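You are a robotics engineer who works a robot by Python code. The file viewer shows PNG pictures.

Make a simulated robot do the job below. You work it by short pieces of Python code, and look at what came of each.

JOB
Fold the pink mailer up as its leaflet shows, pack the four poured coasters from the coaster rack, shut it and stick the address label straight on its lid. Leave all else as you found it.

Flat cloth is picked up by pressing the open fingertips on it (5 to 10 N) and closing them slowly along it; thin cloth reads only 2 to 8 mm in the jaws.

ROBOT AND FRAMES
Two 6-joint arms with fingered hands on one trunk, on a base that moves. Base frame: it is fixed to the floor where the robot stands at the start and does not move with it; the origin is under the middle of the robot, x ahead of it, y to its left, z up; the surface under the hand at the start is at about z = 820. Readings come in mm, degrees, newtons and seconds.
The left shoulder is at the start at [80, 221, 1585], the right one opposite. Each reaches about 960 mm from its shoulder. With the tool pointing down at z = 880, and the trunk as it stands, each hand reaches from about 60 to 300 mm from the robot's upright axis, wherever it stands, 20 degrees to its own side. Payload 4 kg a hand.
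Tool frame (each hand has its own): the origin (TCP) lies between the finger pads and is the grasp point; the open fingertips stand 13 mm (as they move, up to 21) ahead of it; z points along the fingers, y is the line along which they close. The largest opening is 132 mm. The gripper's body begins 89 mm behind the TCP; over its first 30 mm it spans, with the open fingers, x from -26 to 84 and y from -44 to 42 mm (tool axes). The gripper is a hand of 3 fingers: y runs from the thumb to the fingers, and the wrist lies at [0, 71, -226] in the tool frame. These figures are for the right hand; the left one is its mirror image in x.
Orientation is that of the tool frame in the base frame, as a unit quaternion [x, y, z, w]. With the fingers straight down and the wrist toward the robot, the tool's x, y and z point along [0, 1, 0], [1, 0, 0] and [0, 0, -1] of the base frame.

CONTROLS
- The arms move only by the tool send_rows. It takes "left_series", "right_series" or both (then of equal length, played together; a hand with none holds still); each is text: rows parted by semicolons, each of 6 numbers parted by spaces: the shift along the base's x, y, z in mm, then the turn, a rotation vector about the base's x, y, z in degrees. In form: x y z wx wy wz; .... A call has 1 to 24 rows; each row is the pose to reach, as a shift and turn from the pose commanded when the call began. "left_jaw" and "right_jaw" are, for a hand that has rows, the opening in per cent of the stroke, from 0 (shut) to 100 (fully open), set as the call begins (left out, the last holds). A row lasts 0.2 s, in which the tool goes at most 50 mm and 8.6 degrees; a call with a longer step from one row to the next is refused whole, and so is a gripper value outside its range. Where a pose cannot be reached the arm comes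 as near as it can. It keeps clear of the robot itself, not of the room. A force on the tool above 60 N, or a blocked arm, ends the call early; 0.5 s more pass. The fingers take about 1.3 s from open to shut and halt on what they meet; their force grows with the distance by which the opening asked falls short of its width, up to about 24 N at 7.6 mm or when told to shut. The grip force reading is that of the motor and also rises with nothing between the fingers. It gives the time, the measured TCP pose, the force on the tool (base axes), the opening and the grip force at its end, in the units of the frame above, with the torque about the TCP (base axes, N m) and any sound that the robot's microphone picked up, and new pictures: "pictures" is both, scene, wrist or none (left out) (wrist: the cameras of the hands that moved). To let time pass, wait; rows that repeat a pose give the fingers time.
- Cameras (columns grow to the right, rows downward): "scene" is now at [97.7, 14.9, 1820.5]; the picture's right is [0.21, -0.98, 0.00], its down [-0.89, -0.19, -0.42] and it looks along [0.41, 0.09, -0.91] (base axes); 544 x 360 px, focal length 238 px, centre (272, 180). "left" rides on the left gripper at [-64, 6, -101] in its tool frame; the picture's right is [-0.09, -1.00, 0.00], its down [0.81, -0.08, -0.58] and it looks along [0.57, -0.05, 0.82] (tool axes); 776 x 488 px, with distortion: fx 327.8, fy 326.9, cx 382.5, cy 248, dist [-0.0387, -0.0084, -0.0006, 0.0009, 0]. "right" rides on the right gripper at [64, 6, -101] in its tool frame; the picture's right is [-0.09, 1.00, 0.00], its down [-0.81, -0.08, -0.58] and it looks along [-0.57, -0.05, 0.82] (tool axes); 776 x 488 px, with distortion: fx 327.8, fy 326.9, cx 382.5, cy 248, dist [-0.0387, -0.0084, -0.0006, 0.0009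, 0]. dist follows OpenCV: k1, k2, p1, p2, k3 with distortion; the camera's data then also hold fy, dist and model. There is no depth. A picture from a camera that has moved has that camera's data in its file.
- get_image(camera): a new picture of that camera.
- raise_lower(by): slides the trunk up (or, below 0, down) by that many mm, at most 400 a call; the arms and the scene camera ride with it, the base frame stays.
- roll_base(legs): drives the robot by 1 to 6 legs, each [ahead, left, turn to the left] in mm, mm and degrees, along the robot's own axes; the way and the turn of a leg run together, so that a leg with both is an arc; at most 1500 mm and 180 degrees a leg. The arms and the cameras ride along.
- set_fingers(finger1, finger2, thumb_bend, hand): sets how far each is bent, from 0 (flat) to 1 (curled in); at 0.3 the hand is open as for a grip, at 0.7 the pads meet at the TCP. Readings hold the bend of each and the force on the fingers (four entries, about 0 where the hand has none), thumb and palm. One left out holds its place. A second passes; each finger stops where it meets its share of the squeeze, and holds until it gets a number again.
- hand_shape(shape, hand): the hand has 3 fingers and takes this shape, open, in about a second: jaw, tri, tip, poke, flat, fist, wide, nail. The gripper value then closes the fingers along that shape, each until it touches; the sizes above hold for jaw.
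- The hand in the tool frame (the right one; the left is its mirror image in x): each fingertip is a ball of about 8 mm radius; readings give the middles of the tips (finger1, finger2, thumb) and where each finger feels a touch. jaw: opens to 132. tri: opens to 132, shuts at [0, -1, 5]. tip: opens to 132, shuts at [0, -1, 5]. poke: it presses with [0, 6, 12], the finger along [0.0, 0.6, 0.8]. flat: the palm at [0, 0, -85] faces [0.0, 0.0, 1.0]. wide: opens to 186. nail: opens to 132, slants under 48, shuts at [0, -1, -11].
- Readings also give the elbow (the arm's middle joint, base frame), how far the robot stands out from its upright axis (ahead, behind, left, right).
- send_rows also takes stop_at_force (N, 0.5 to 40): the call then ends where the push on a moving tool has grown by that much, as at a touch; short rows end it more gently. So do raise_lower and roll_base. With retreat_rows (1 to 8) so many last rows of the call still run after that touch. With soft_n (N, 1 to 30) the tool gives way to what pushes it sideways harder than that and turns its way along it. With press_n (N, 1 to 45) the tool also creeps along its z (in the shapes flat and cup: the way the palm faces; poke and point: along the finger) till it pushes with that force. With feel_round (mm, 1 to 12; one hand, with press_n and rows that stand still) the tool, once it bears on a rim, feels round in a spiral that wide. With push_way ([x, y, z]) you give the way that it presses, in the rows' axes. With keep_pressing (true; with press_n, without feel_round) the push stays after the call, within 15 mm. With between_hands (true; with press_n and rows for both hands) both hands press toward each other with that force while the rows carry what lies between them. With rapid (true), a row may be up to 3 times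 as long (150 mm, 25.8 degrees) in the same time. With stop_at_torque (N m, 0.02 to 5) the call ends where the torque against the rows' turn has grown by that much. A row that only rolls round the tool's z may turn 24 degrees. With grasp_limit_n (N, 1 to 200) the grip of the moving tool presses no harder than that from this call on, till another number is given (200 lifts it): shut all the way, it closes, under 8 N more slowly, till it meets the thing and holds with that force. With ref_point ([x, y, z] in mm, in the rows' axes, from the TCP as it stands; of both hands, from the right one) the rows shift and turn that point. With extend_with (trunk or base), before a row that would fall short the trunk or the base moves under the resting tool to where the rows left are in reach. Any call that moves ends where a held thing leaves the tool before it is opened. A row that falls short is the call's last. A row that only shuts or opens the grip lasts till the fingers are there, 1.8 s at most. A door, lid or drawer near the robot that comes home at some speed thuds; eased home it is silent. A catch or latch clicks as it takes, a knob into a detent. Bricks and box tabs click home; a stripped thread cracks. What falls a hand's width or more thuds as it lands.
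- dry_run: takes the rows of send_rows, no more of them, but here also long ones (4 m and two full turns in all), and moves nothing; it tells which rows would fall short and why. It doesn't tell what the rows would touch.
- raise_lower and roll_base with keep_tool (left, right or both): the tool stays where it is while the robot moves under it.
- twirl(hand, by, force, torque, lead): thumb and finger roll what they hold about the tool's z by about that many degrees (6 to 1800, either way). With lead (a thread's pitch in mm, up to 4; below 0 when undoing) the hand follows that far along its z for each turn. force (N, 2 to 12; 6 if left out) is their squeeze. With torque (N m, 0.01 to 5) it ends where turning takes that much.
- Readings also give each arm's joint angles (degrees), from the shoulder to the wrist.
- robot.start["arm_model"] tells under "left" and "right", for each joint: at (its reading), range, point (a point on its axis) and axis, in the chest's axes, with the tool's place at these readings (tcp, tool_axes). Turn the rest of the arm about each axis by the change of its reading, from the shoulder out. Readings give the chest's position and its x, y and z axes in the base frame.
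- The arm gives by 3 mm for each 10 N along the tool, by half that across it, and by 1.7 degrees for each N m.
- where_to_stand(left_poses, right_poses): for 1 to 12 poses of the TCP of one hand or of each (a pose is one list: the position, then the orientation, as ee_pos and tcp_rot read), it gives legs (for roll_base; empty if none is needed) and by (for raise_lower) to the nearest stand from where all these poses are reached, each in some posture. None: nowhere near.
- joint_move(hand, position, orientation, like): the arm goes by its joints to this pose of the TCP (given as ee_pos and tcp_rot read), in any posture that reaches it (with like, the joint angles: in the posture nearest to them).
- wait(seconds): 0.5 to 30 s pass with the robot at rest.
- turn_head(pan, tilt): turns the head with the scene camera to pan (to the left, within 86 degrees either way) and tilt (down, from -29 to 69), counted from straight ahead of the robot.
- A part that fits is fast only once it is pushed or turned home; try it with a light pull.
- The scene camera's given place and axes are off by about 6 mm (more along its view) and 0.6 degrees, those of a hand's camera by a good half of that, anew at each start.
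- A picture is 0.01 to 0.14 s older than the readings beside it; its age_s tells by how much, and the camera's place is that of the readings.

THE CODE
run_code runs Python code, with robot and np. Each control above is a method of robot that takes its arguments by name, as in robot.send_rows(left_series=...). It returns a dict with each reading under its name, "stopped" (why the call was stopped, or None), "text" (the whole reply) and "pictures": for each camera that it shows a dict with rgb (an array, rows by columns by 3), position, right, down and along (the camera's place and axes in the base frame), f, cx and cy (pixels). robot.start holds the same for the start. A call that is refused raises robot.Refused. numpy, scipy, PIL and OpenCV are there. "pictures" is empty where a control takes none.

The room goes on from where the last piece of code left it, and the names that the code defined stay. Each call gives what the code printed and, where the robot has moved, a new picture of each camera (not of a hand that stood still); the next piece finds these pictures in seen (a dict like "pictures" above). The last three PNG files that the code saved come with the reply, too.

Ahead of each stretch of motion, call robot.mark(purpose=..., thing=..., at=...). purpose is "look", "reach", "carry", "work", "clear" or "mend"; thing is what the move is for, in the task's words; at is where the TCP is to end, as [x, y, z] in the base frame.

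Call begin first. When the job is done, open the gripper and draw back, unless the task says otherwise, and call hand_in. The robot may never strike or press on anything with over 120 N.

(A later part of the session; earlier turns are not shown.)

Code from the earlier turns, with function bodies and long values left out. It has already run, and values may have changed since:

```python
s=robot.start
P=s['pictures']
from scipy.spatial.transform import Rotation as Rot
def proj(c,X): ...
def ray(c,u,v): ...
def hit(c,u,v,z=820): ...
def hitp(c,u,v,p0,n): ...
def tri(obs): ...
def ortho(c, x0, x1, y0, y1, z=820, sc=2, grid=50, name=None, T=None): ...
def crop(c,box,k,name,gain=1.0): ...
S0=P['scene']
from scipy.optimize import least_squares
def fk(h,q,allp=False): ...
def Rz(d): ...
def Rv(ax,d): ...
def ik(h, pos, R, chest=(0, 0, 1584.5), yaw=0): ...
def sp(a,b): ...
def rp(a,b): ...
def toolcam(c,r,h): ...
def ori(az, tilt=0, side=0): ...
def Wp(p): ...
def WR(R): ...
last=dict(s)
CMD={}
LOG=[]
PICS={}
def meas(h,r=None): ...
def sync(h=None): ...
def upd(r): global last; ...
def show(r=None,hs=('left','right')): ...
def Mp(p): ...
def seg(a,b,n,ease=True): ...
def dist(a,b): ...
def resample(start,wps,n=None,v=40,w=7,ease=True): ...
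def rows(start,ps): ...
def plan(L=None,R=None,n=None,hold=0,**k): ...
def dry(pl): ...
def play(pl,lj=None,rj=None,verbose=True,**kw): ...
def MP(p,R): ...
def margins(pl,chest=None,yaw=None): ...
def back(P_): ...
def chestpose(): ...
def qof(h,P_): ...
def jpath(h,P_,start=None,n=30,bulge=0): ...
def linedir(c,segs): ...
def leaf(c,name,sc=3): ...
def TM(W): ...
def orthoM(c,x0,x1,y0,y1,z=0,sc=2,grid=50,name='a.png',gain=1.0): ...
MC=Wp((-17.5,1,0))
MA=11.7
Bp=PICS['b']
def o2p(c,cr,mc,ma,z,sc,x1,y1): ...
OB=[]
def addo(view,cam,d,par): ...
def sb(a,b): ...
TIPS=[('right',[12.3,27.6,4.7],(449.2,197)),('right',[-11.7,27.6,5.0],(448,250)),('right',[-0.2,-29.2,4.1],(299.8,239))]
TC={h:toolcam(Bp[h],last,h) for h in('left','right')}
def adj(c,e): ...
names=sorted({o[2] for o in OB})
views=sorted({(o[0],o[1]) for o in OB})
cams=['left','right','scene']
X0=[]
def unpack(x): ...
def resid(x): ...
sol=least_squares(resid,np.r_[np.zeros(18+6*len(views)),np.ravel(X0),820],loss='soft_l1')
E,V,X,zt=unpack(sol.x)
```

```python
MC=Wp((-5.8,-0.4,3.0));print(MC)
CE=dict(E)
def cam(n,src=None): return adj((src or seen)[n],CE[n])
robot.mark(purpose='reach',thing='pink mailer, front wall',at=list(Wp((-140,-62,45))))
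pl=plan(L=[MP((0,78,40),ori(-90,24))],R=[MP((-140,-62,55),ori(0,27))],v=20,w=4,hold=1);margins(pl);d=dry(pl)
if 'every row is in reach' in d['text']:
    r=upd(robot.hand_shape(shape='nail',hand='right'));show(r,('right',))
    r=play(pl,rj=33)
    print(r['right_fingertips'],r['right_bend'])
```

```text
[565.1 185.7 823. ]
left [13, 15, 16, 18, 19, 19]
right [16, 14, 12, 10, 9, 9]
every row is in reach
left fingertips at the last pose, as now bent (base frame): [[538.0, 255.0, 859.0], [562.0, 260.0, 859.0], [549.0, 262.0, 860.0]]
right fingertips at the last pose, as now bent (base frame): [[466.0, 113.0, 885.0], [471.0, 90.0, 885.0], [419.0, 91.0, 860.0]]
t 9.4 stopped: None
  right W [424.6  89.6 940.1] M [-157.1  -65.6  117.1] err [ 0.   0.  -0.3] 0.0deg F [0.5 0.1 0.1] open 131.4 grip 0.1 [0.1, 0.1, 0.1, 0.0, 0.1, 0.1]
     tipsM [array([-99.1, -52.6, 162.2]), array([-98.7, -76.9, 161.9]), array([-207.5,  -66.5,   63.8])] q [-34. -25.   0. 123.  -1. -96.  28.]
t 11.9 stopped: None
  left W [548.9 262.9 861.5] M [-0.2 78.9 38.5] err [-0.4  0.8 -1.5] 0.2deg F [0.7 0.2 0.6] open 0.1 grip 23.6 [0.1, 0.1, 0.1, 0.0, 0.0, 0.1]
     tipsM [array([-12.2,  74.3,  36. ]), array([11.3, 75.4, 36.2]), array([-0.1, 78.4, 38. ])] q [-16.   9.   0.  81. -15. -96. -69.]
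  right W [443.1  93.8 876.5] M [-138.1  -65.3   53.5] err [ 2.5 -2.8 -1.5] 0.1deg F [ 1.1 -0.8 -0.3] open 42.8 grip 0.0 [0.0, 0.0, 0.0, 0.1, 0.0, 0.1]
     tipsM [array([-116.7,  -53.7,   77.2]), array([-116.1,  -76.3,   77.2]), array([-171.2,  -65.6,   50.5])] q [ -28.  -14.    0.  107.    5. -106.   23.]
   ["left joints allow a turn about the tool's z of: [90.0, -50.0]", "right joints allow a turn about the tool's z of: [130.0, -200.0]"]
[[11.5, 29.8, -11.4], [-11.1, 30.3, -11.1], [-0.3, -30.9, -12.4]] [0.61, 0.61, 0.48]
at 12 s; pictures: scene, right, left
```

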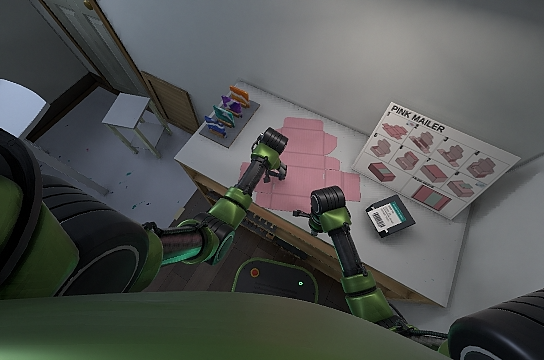

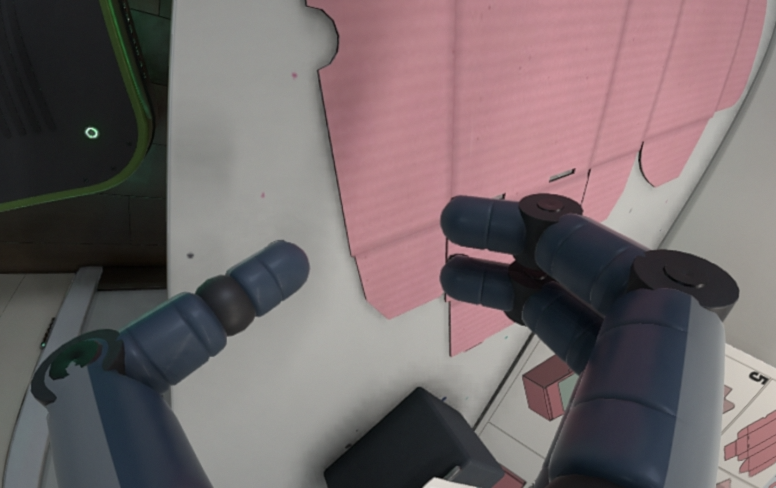

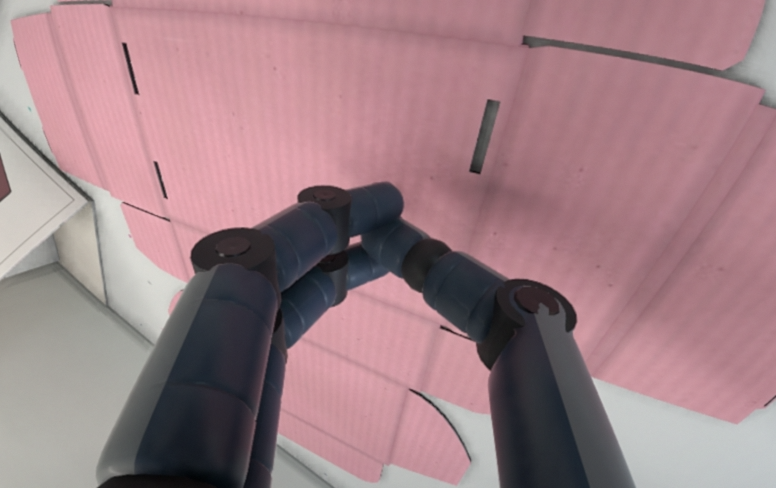

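```python
PICS['c']=dict(seen)
tc=toolcam(cam('right'),last,'right')
print('nail: fingers',hitp(tc,549,205,[22,0,0],[1,0,0]),hitp(tc,685,277,[23,0,0],[1,0,0]),'thumb',hitp(tc,227,303,[0,0,0],[1,0,0]),hitp(tc,76,362,[11,0,0],[1,0,0]))
tc=toolcam(cam('right',Bp),LOG[2],'right')
print('jaw39: fingers',hitp(tc,512,194,[22,0,0],[1,0,0]),hitp(tc,604,257,[23,0,0],[1,0,0]),'thumb',hitp(tc,259,272,[0,0,0],[1,0,0]),hitp(tc,145,325,[11,0,0],[1,0,0]))
tc=toolcam(cam('right',P),s,'right')
print('open: fingers',hitp(tc,619,192,[22,0,0],[1,0,0]),hitp(tc,656,264,[23,0,0],[1,0,0]),'thumb',hitp(tc,168,283,[0,0,0],[1,0,0]),hitp(tc,120,342,[11,0,0],[1,0,0]))
tc=toolcam(cam('left'),last,'left')
print('shut: fingers',hitp(tc,322,196,[-22,0,0],[1,0,0]),hitp(tc,232,248,[-23,0,0],[1,0,0]),'thumb',hitp(tc,427,261,[0,0,0],[1,0,0]),hitp(tc,538,300,[-11,0,0],[1,0,0]))
orthoM(cam('right'),-200,80,-200,30,z=1.5,sc=4,name='a.png',gain=1.2,grid=20)
crop(seen['right'],(190,170,590,350),4,'b.png',1.5)
crop(seen['left'],(400,0,776,240),4,'c.png',1.2)
```

```text
nail: fingers [ 22.   50.7 -20.3] [ 23.   63.6 -54.4] thumb [  0.  -47.5 -27.4] [ 11.  -70.2 -56.8]
jaw39: fingers [ 22.   41.5 -16.2] [ 23.   49.4 -48.4] thumb [  0.  -39.3 -14.7] [ 11.  -55.1 -46.8]
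open: fingers [ 22.   66.9 -21.8] [ 23.   55.1 -53.4] thumb [  0.  -72.9 -18.6] [ 11.  -60.6 -53.3]
shut: fingers [-22.   20.1  -9. ] [-23.   35.6 -40.7] thumb [  0.  -16.4  -8.9] [-11.  -41.6 -37.5]
at 12 s; pictures: a.png, b.png, c.png
```

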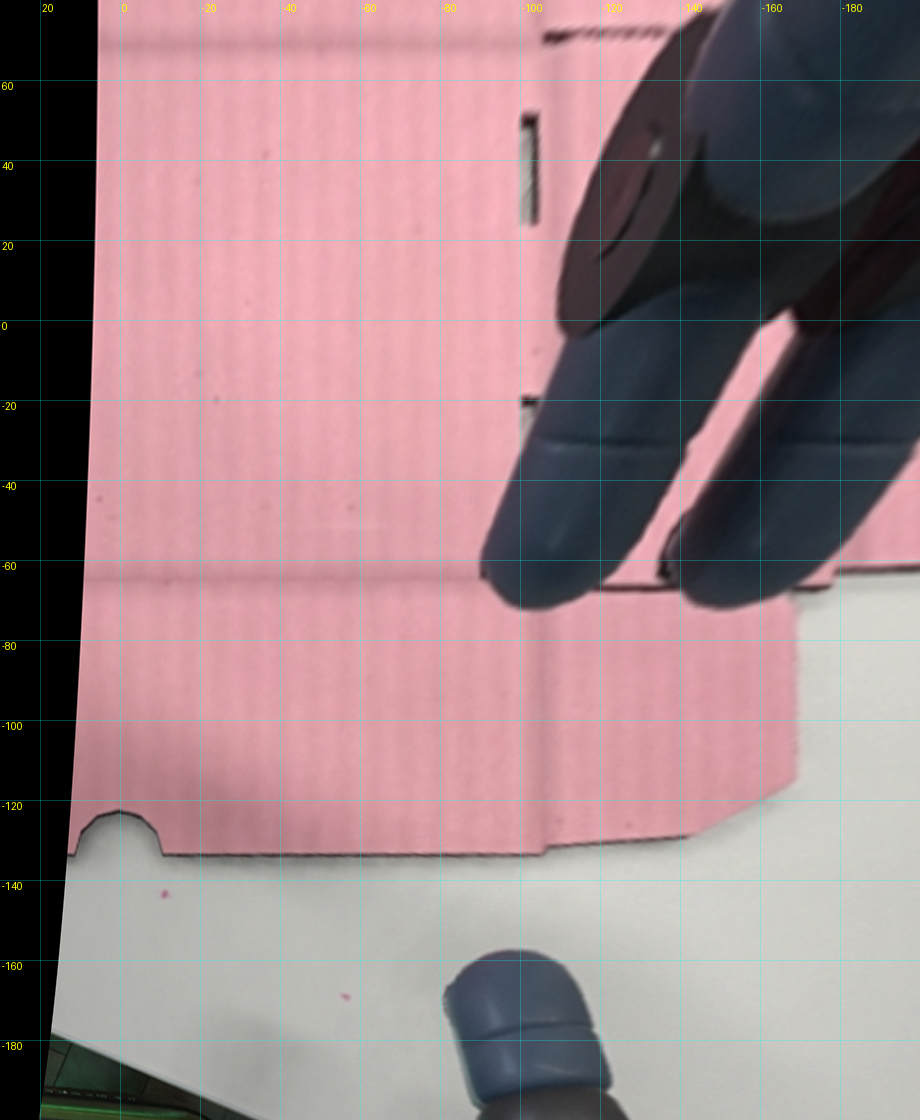

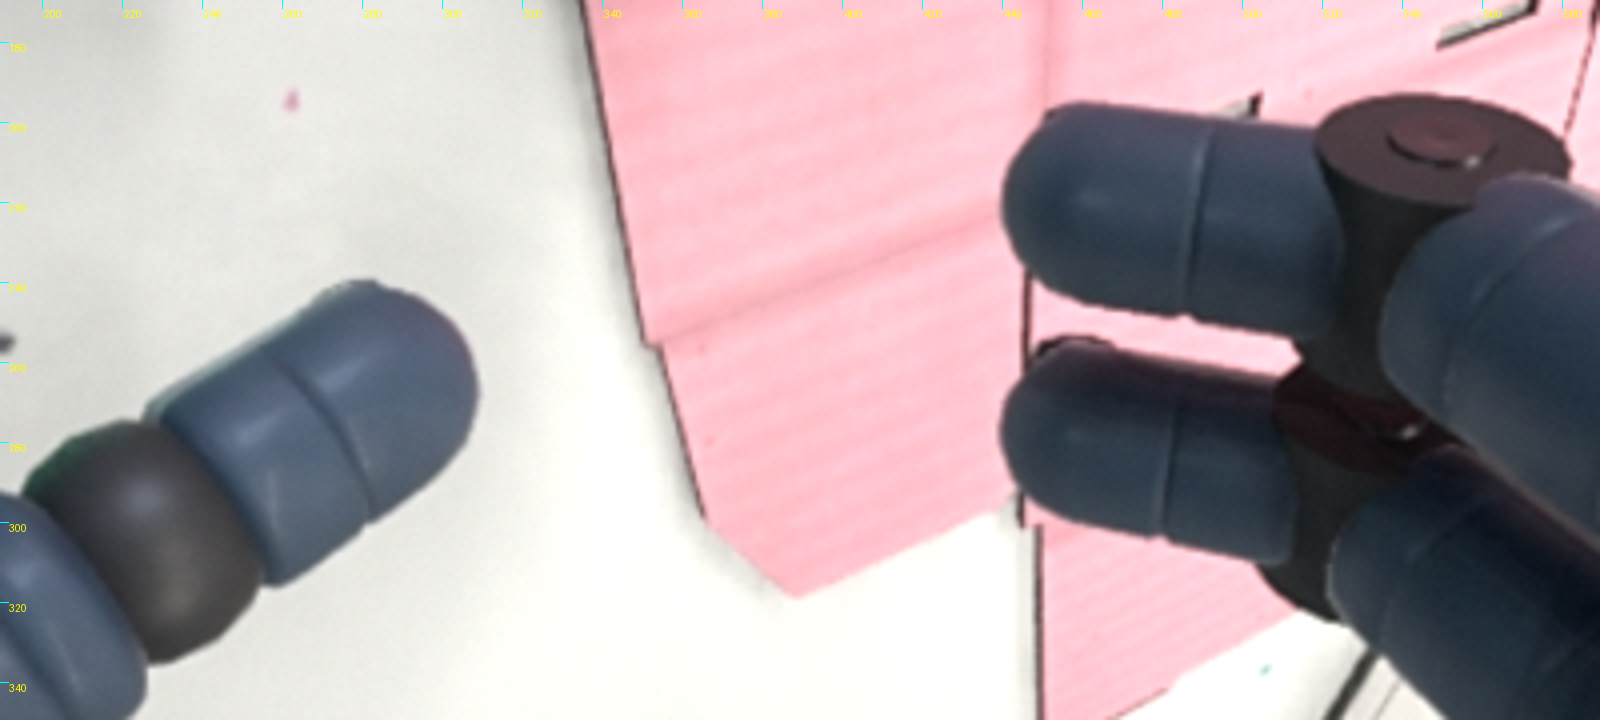

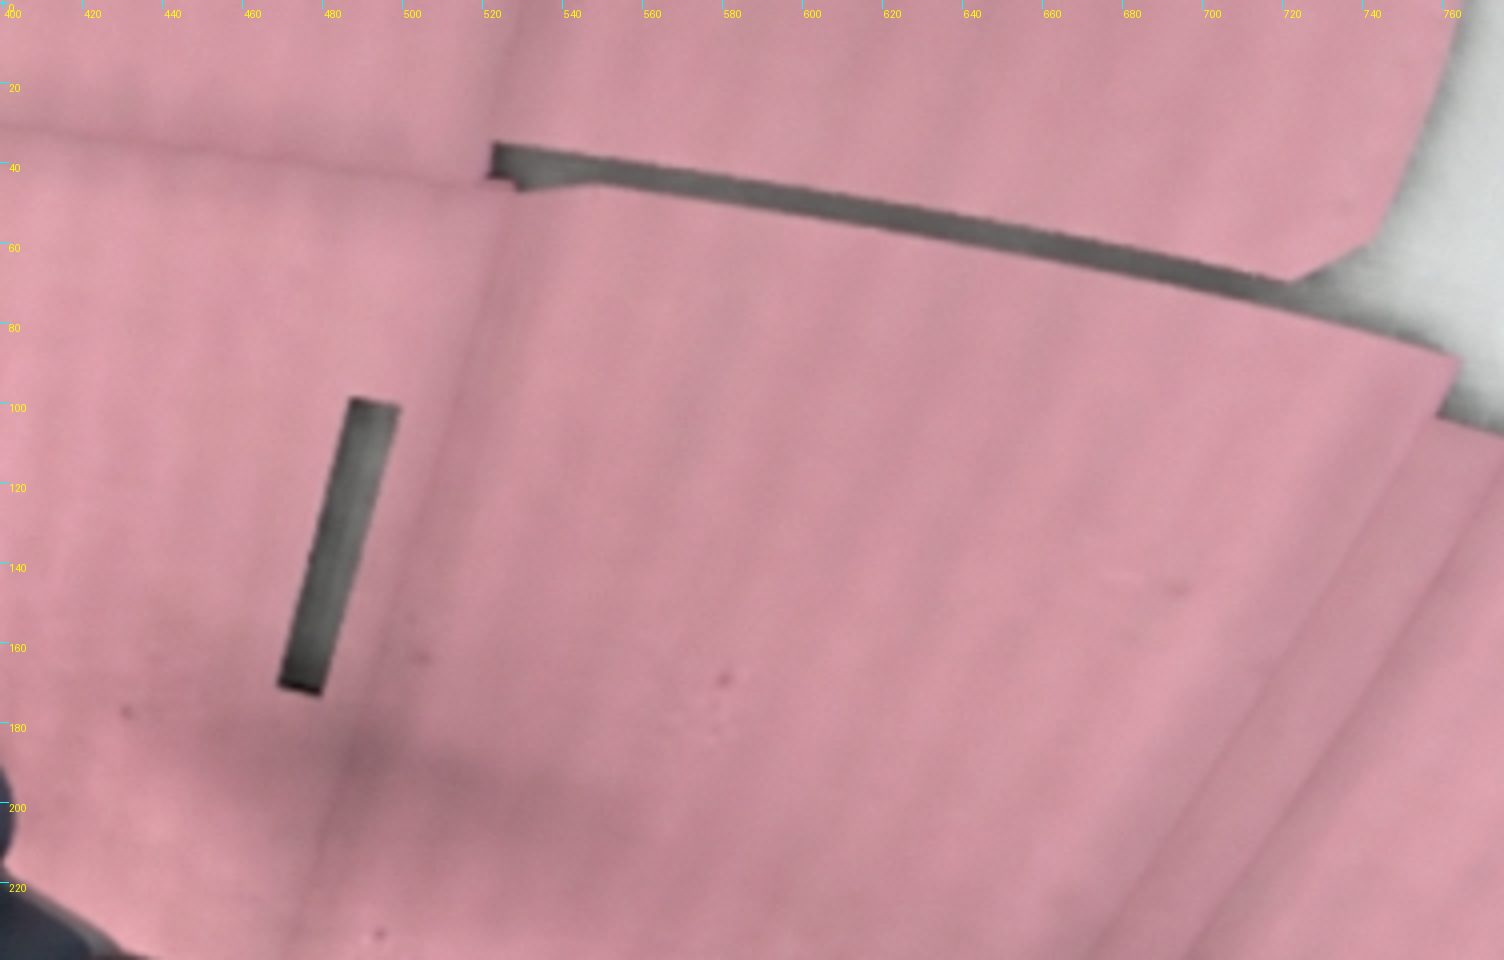

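```python
sync()
def TP(p,R,t): return MP(np.array(p,float)-R@np.array(t,float),R)
th=np.array([-0.3,-30.9,-12.4])
robot.mark(purpose='reach',thing='pink mailer, floor and front wall',at=list(Wp((0,76,12))))
pl=plan(L=[MP((0,76,18),ori(-90,22))],R=[TP((-151,-60,17),ori(0,20),th)],v=12,w=3);margins(pl)
r=play(pl)
robot.mark(purpose='work',thing='pink mailer, hold the floor down',at=list(Wp((0,76,11))))
r=play({'left':[CMD['left']]*5},press_n=10,push_way=[0,0,-1],keep_pressing=True)
sync('right')
robot.mark(purpose='reach',thing='pink mailer, front wall',at=list(TP((-151,-60,8),ori(0,20),th)[0]))
r=play({'right':[CMD['right']]*5},press_n=2.5,push_way=[0,0,-1]);show(r,('left',))
```

```text
left [20, 20, 21, 22]
right [9, 8, 8, 8]
t 13.2 stopped: None
  left W [549.8 261.8 841.8] M [ 0.5 77.6 18.8] err [0.1 1.7 0.8] 0.5deg F [ 0.4 -0.7 -0.1] open 0.1 grip 24.3 [0.1, 0.0, 0.0, 0.1, 0.0, 0.1]
     tipsM [array([-11.5,  73.1,  16.2]), array([12. , 74.2, 16.4]), array([ 0.6, 77.2, 18.3])] q [-17.  10.   0.  77. -16. -93. -67.]
  right W [460.5 106.3 839.8] M [-118.5  -56.6   16.8] err [-1.4  2.9  0.9] 0.3deg F [ 0.6 -0.5  0.1] open 42.8 grip 0.0 [0.0, 0.0, 0.0, 0.1, 0.0, 0.0]
     tipsM [array([-94.3, -45. ,  37.6]), array([-93.7, -67.6,  37.5]), array([-151.8,  -56.9,   18. ])] q [ -26.   -6.    0.   94.    7. -107.   21.]
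   ["left joints allow a turn about the tool's z of: [90.0, -250.0]", "right joints allow a turn about the tool's z of: [140.0, -190.0]"]
t 14.5 stopped: None
  left W [549.7 258.9 833.9] M [-0.2 74.8 10.9] err [0. 0. 0.] 0.0deg F [-5.5 -1.7 13.6] open 0.1 grip 23.8 [0.0, 0.1, 0.0, 0.0, 0.0, 0.0]
     tipsM [array([-12.2,  71.7,   8.9]), array([12.3, 71.9,  8.8]), array([-0.1, 74.4, 10.4])] q [-17.  10.   0.  75. -16. -92. -67.]
   ["left joints allow a turn about the tool's z of: [90.0, -250.0]"]
t 15.9 stopped: None
  right W [460.  105.8 835.6] M [-119.1  -56.9   12.6] err [0. 0. 0.] 0.0deg F [ 0.2  0.2 -0.2] open 42.8 grip 0.0 [0.0, 0.1, 0.1, 0.1, 0.1, 0.0]
     tipsM [array([-94.9, -45.4,  33.4]), array([-94.3, -68. ,  33.3]), array([-152.4,  -57.3,   13.8])] q [ -26.   -6.    0.   93.    7. -107.   21.]
   ["right joints allow a turn about the tool's z of: [140.0, -190.0]"]
t 15.9 stopped: None
  left W [549.6 258.9 834. ] M [-0.3 74.8 11. ] err [-0.1  0.   0.1] 0.1deg F [-2.1 -1.   9.9] open 0.1 grip 24.2 [0.0, 0.1, 0.0, 0.0, 0.1, 0.0]
     tipsM [array([-12.3,  71.7,   9. ]), array([12.2, 71.9,  9. ]), array([-0.2, 74.4, 10.5])] q [-17.  10.   0.  75. -16. -92. -67.]
   ["right joints allow a turn about the tool's z of: [140.0, -190.0]"]
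at 16 s; pictures: scene, right, left
```

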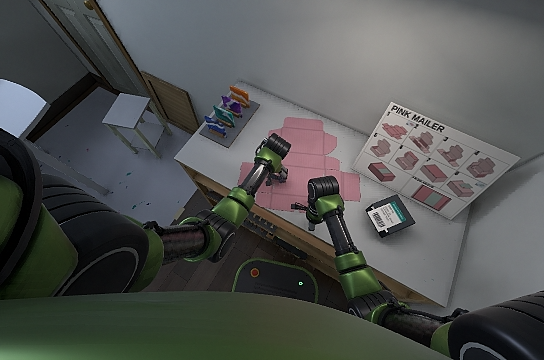

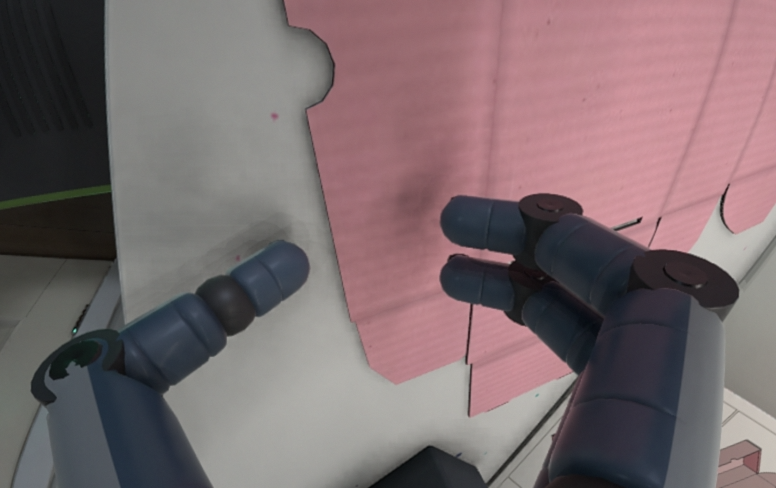

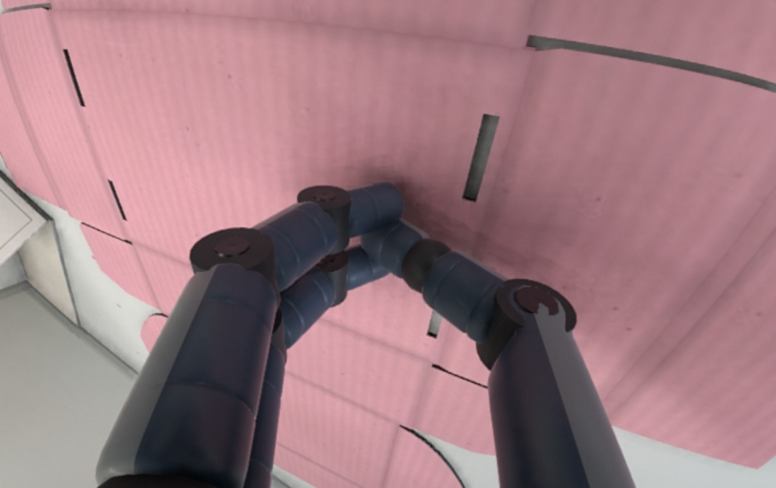

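```python
def rel(h,d,dR=None):
    p,R=CMD[h];return (p+Rz(MA)@np.array(d,float),R if dR is None else Rz(MA)@dR@Rz(-MA)@R)
pl=plan(R=[rel('right',(1,0,-9))],n=5,ease=False)
r=play(pl,stop_at_force=2)
print(r['text'])
```

```text
t 17.6 stopped: stopped in row 5 (right hand): the force on the tool changed by as much as was asked; the commanded pose now lies on the row's line, as far along as the tool got
  right W [461.6 105.2 829.7] M [-117.7  -57.9    6.7] err [0. 0. 0.] 0.0deg F [ 0.   0.6 -0.2] open 42.8 grip 0.1 [0.1, 0.1, 0.1, 0.0, 0.1, 0.0]
     tipsM [array([-93.5, -46.3,  27.5]), array([-92.9, -68.9,  27.4]), array([-150.9,  -58.2,    7.9])] q [ -26.   -5.    0.   92.    7. -106.   21.]
   ["right joints allow a turn about the tool's z of: [140.0, -190.0]", "stopped in row 5 (right hand): the force on the tool changed by as much as was asked; the commanded pose now lies on the row's line, as far along as the tool got"]
clock: 17.6
left_ee_pos: [549.7, 258.9, 834.0]
left_tcp_rot: [0.976, 0.101, 0.021, 0.193]
left_force: [-2.2, -1.9, 9.4]
left_still pressing with: 10
left_moment: [-0.07, 0.01, 0.02]
left_opening: 0.1
left_grip_force: 24.3
left_shape: jaw
left_bend: [0.73, 0.73, 0.72]
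left_finger forces: [0.1, 0.0, 0.0, 0.0, 0.0, 0.1]
left_fingertips: [[-12.0, 2.1, 3.0], [12.5, 1.9, 3.0], [0.1, 0.2, 0.6]]
left_joint angles: [-17.1, 10.0, 0.0, 75.0, -16.4, -91.8, -66.9]
left_elbow: [210.9, 345.8, 1138.8]
right_ee_pos: [461.6, 105.2, 829.7]
right_tcp_rot: [0.621, 0.764, 0.133, 0.108]
right_force: [-0.1, 0.6, -0.2]
right_moment: [-0.01, -0.02, -0.03]
right_opening: 42.8
right_grip_force: 0.1
right_shape: nail
right_bend: [0.61, 0.61, 0.48]
right_finger forces: [0.1, 0.1, 0.1, 0.0, 0.1, 0.0]
right_fingertips: [[11.5, 29.8, -11.4], [-11.1, 30.3, -11.1], [-0.3, -30.9, -12.4]]
right_joint angles: [-25.6, -5.1, 0.0, 91.8, 7.0, -105.6, 20.7]
right_elbow: [160.8, -73.6, 1121.6]
right joints allow a turn about the tool's z of: [140.0, -190.0]
trunk travel left (down, up): [-753.0, 87.0]
robot x, y, heading: [58.9, 134.3, 6.1]
stands out: [551.0, 290.0, 310.0, 317.0]
chest position: [58.8, 134.7, 1501.2]
chest axes: [[0.9942, 0.1075, -0.0009], [-0.1075, 0.9942, 0.0003], [0.0009, -0.0002, 1.0]]
head pan, tilt: [12.3, 64.9]
stopped in row 5 (right hand): the force on the tool changed by as much as was asked; the commanded pose now lies on the row's line, as far along as the tool got
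at 18 s; pictures: scene, right
```

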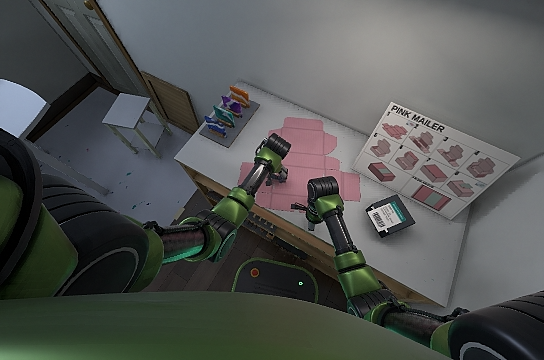

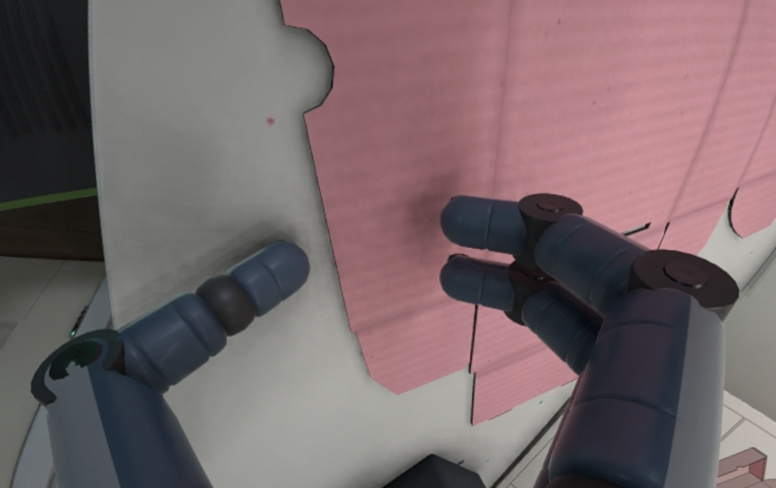

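```python
robot.mark(purpose='work',thing='pink mailer, front wall',at=list(rel('right',(22,0,0))[0]))
pl=plan(R=[rel('right',(22,0,0))],n=8,ease=False)
r=play(pl,press_n=2,push_way=[0,0,-1],stop_at_force=6);show(r,('left',))
crop(robot.get_image(camera='right')['pictures']['right'],(190,130,490,380),4,'a.png',1.3)
```

```text
t 19.6 stopped: stopped in row 8 (right hand): the force on the tool changed by as much as was asked; the commanded pose now lies on the row's line, as far along as the tool got
  right W [476.  110.1 828.8] M [-102.6  -56.     5.8] err [0. 0. 0.] 0.0deg F [-0.7 -0.5  0. ] open 42.5 grip 0.1 [0.0, 0.0, 0.1, 0.1, 1.1, 0.1]
     tipsM [array([-78.3, -44.5,  26.5]), array([-77.7, -67.1,  26.4]), array([-135.8,  -56.3,    7.2])] q [ -25.   -3.    0.   89.    7. -106.   20.]
   ["right joints allow a turn about the tool's z of: [140.0, -190.0]", "stopped in row 8 (right hand): the force on the tool changed by as much as was asked; the commanded pose now lies on the row's line, as far along as the tool got"]
t 19.6 stopped: stopped in row 8 (right hand): the force on the tool changed by as much as was asked; the commanded pose now lies on the row's line, as far along as the tool got
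  left W [550.  259.2 834. ] M [ 0.1 75.  11. ] err [0.3 0.3 0.1] 0.1deg F [-1.5 -0.8  9.6] open 0.1 grip 23.9 [0.1, 0.0, 0.0, 0.0, 0.0, 0.1]
     tipsM [array([-11.9,  71.9,   9. ]), array([12.6, 72.2,  9. ]), array([ 0.2, 74.6, 10.5])] q [-17.  10.   0.  75. -16. -92. -67.]
   ["right joints allow a turn about the tool's z of: [140.0, -190.0]", "stopped in row 8 (right hand): the force on the tool changed by as much as was asked; the commanded pose now lies on the row's line, as far along as the tool got"]
at 20 s; pictures: scene, right, a.png
```

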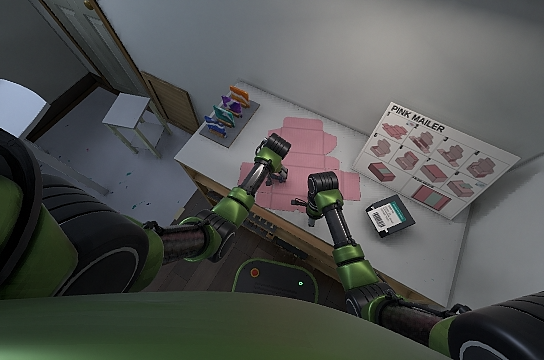

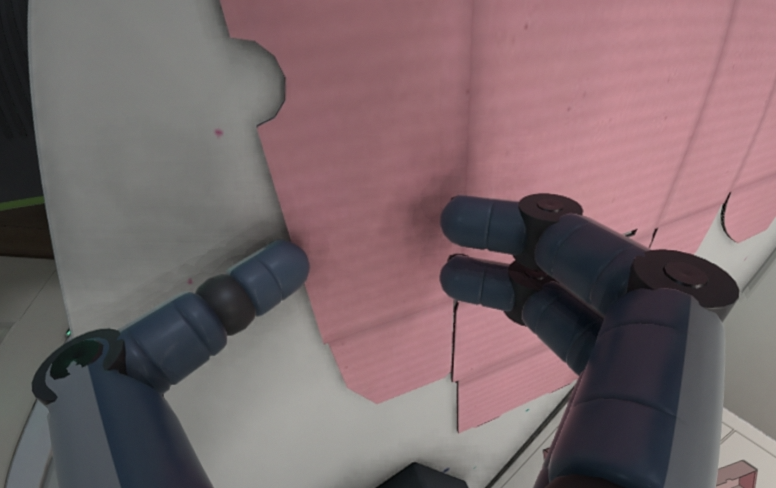

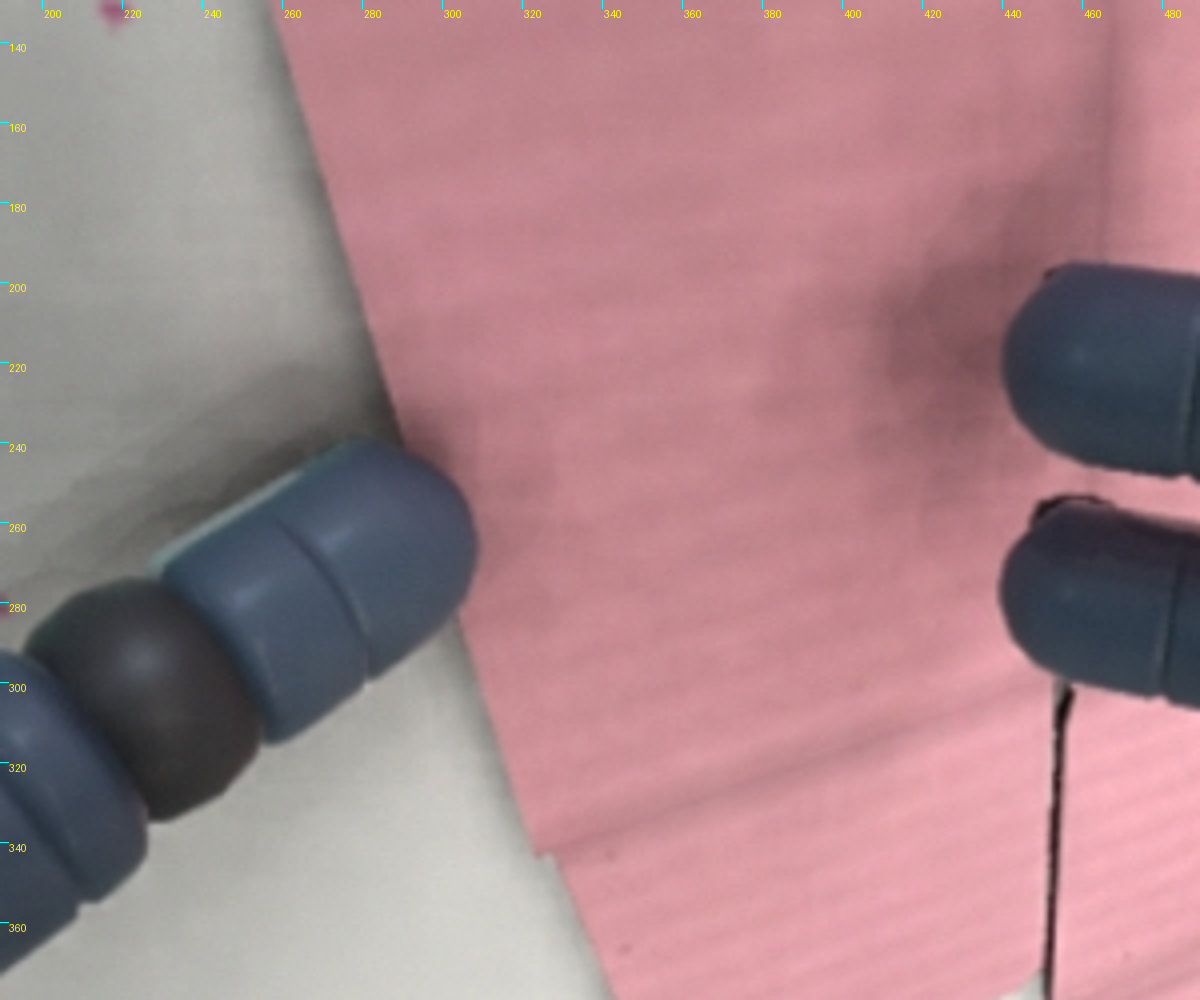

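```python
def arc(t): t=np.radians(t);return np.array([-69*np.cos(t)+69,0,69*np.sin(t)])
pre=lambda t:1.2*np.array([np.cos(np.radians(t)),0,-np.sin(np.radians(t))])
ps=[rel('right',arc(t)+pre(t)) for t in (0,2,5,9,14,20,27,34,40)]
robot.mark(purpose='work',thing='pink mailer, front wall',at=list(ps[-1][0]))
r=play({'right':ps+[ps[-1]]*2});show(r,('left',))
```

```text
t 21.9 stopped: None
  right W [493.4 114.6 872.1] M [-84.6 -55.1  49.1] err [ 0.7  1.  -0.3] 0.2deg F [ 0.3 -0.7  0. ] open 42.5 grip 0.1 [0.0, 0.1, 0.1, 0.1, 0.0, 0.1]
     tipsM [array([-60.4, -43.6,  69.8]), array([-59.7, -66.2,  69.7]), array([-117.7,  -55.7,   49.3])] q [ -24.   -1.    0.   95.    7. -113.   20.]
   ["right joints allow a turn about the tool's z of: [140.0, -190.0]"]
t 21.9 stopped: None
  left W [550.1 259.1 834. ] M [ 0.2 74.9 11. ] err [0.4 0.2 0.1] 0.2deg F [-1.6  0.7  9.2] open 0.1 grip 24.0 [0.0, 0.0, 0.1, 0.0, 0.0, 0.0]
     tipsM [array([-11.8,  71.8,   9. ]), array([12.7, 72. ,  9. ]), array([ 0.3, 74.5, 10.5])] q [-17.  10.   0.  75. -16. -92. -67.]
   ["right joints allow a turn about the tool's z of: [140.0, -190.0]"]
at 22 s; pictures: scene, right
```

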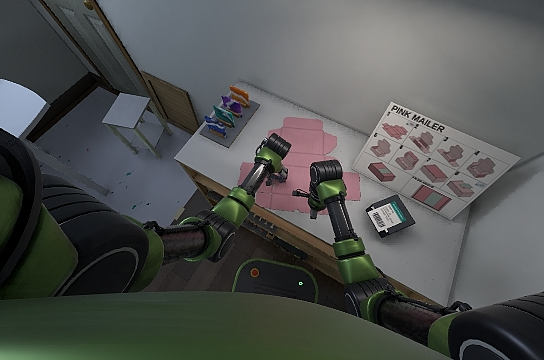

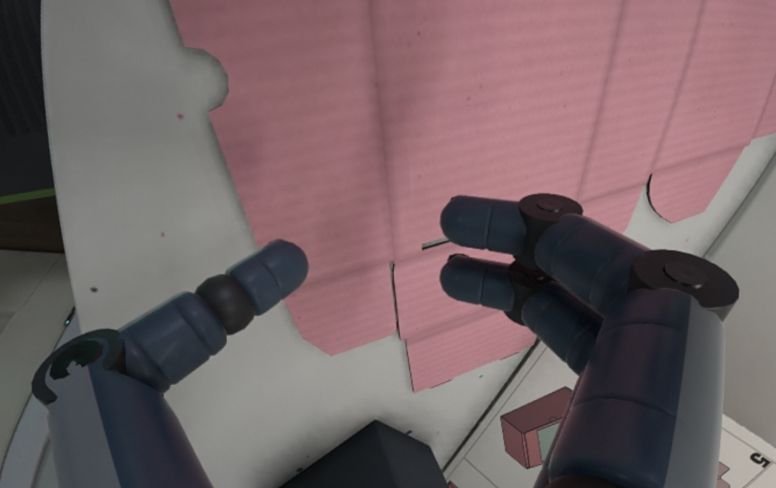

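```python
def snap(*names):
    out={}
    for n_ in names: out[n_]=adj(robot.get_image(camera=n_)['pictures'][n_],CE[n_])
    return out
c=snap('left','right')
orthoM(c['right'],-200,80,-200,30,z=0.5,sc=4,name='a.png',gain=1.2,grid=20)
crop(c['right'],(160,0,460,400),3,'b.png',1.3)
orthoM(c['left'],-120,140,-200,200,z=0.5,sc=3,name='c.png',gain=1.2,grid=20)
```

```text
at 22 s; pictures: a.png, b.png, c.png
```

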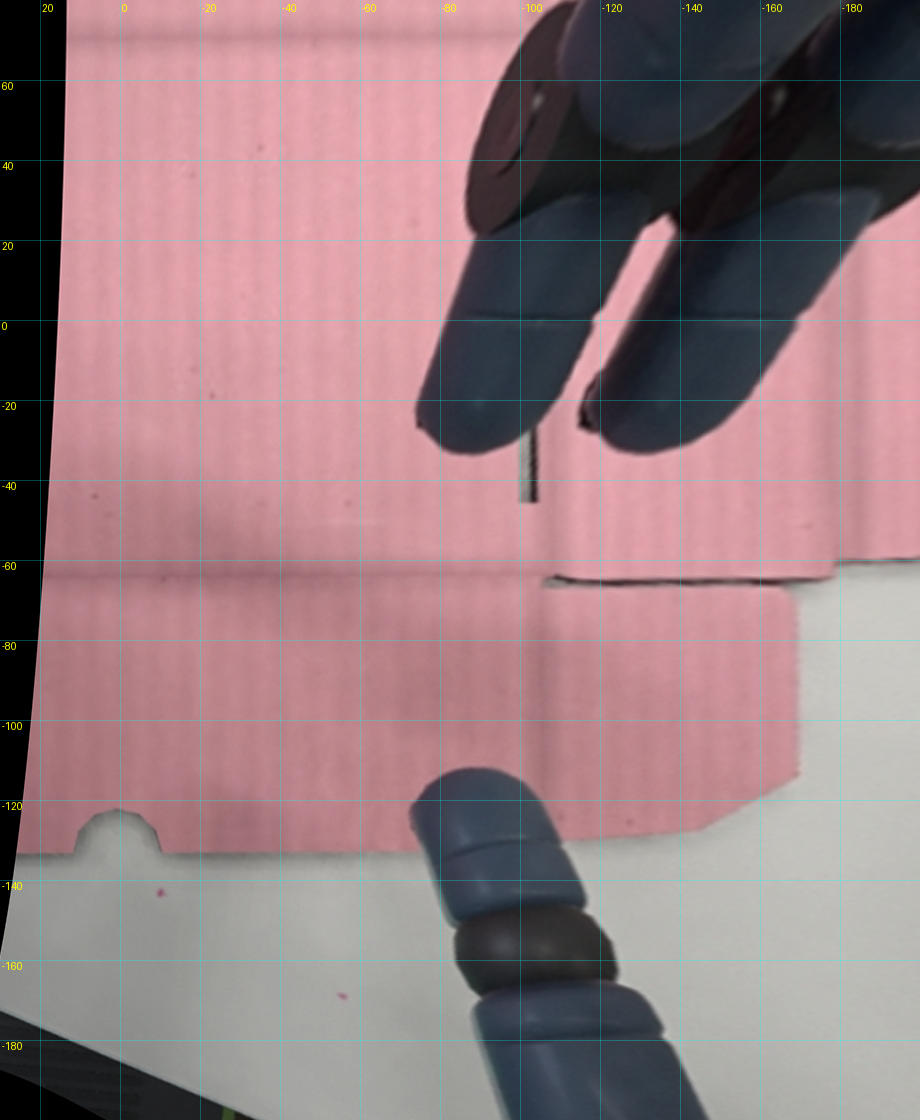

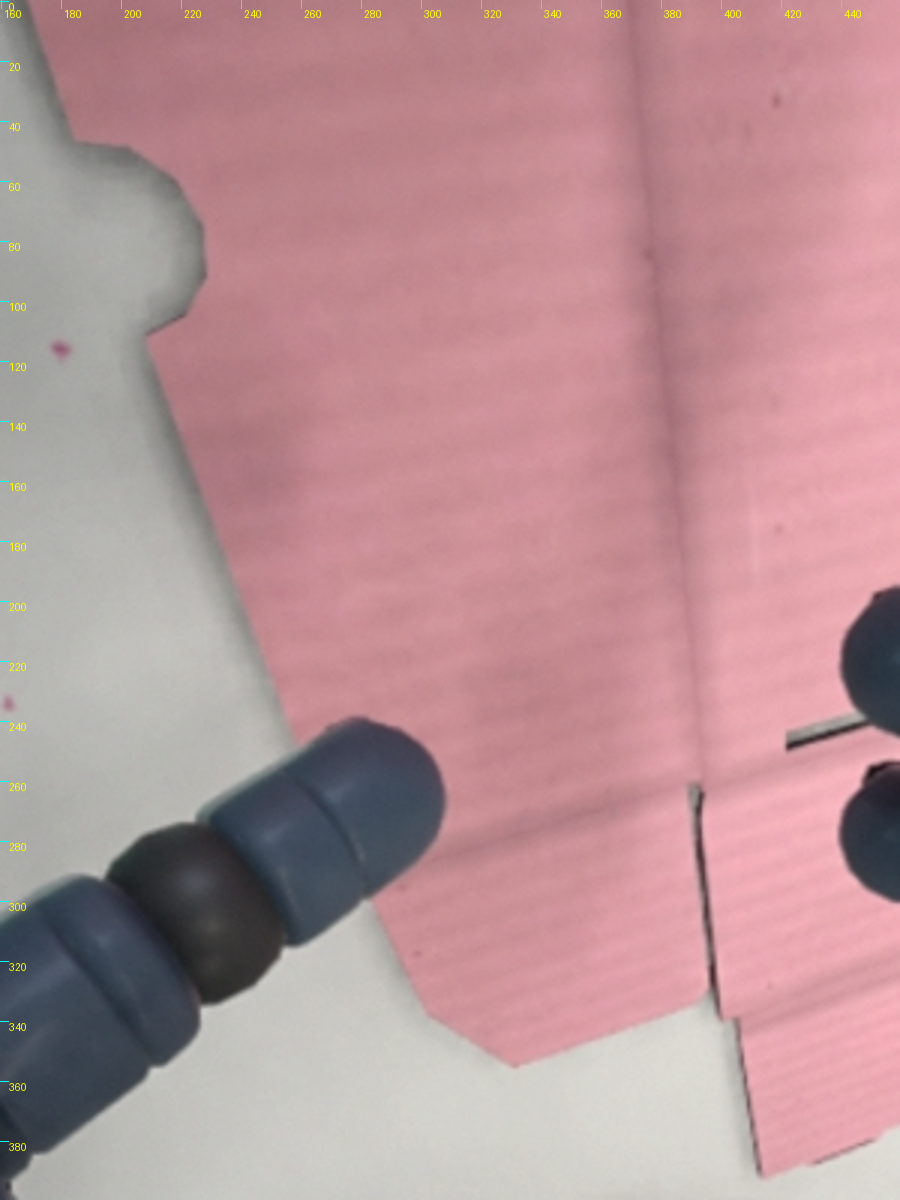

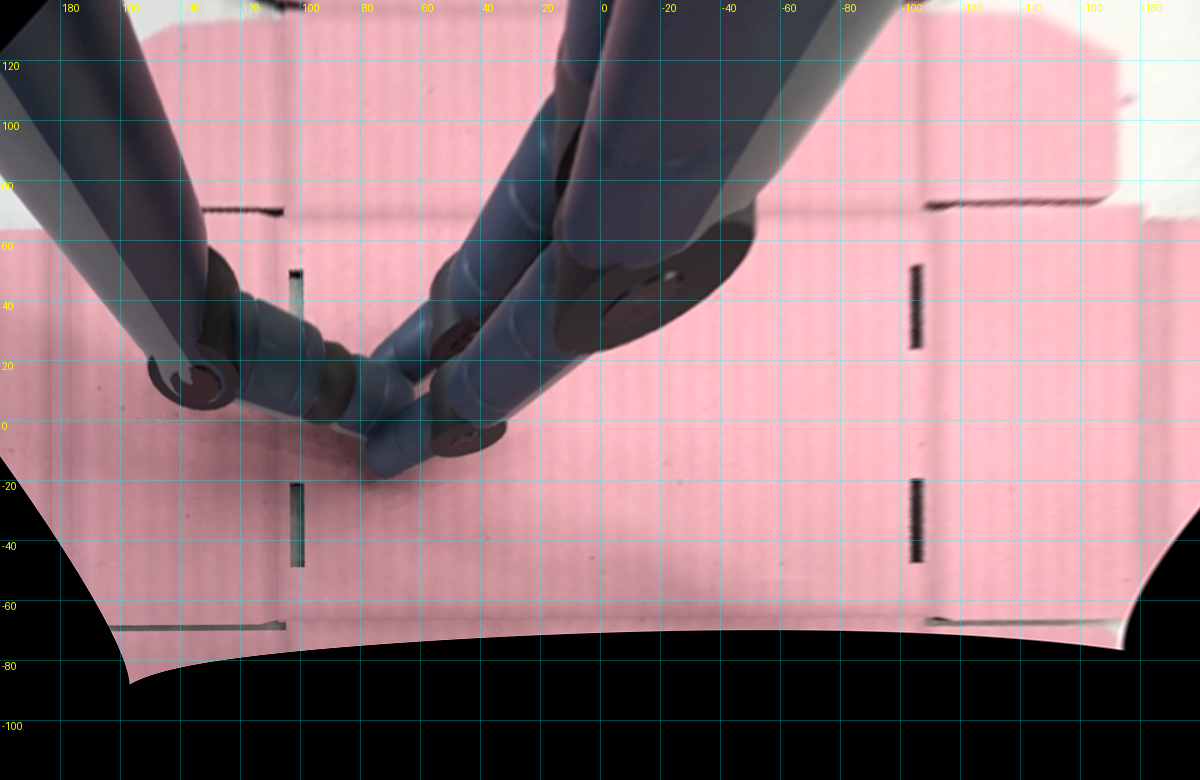

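```python
r_=[l for l in LOG if abs(l['clock']-19.6)<0.05][0]
def camfrom(h,r_):
    p,R=meas(h,r_);t=TC[h];d=dict(t);d['position']=p+R@t['position']
    for k in('right','down','along'): d[k]=R@t[k]
    return adj(d,CE[h])
cc=camfrom('right',r_)
for z in (0.5,2):
    print(z,[Mp(hit(cc,u,v,MC[2]+z)) for u,v in ((257.5,130),(289.5,240),(304,284),(323,343))])
print(r_['right_fingertips'],last['right_fingertips'],last['right_bend'])
crop(c['right'],(425,185,505,305),10,'a.png',2.0)
crop(c['right'],(235,225,320,305),12,'b.png',1.8)
crop(PICS['a']['left'],(330,165,460,275),9,'c.png',2.0)
```

```text
0.5 [array([-131.6,  -12.5,    0.5]), array([-132. ,  -50.5,    0.5]), array([-131.7,  -71.2,    0.5]), array([-131.5, -106.9,    0.5])]
2 [array([-131.5,  -12.1,    2. ]), array([-131.9,  -49.6,    2. ]), array([-131.7,  -70. ,    2. ]), array([-131.5, -105.2,    2. ])]
[[11.5, 29.8, -11.4], [-11.1, 30.3, -11.1], [-0.3, -30.9, -12.4]] [[11.5, 29.8, -11.4], [-11.1, 30.3, -11.1], [-0.5, -31.1, -11.2]] [0.61, 0.61, 0.48]
at 22 s; pictures: a.png, b.png, c.png
```

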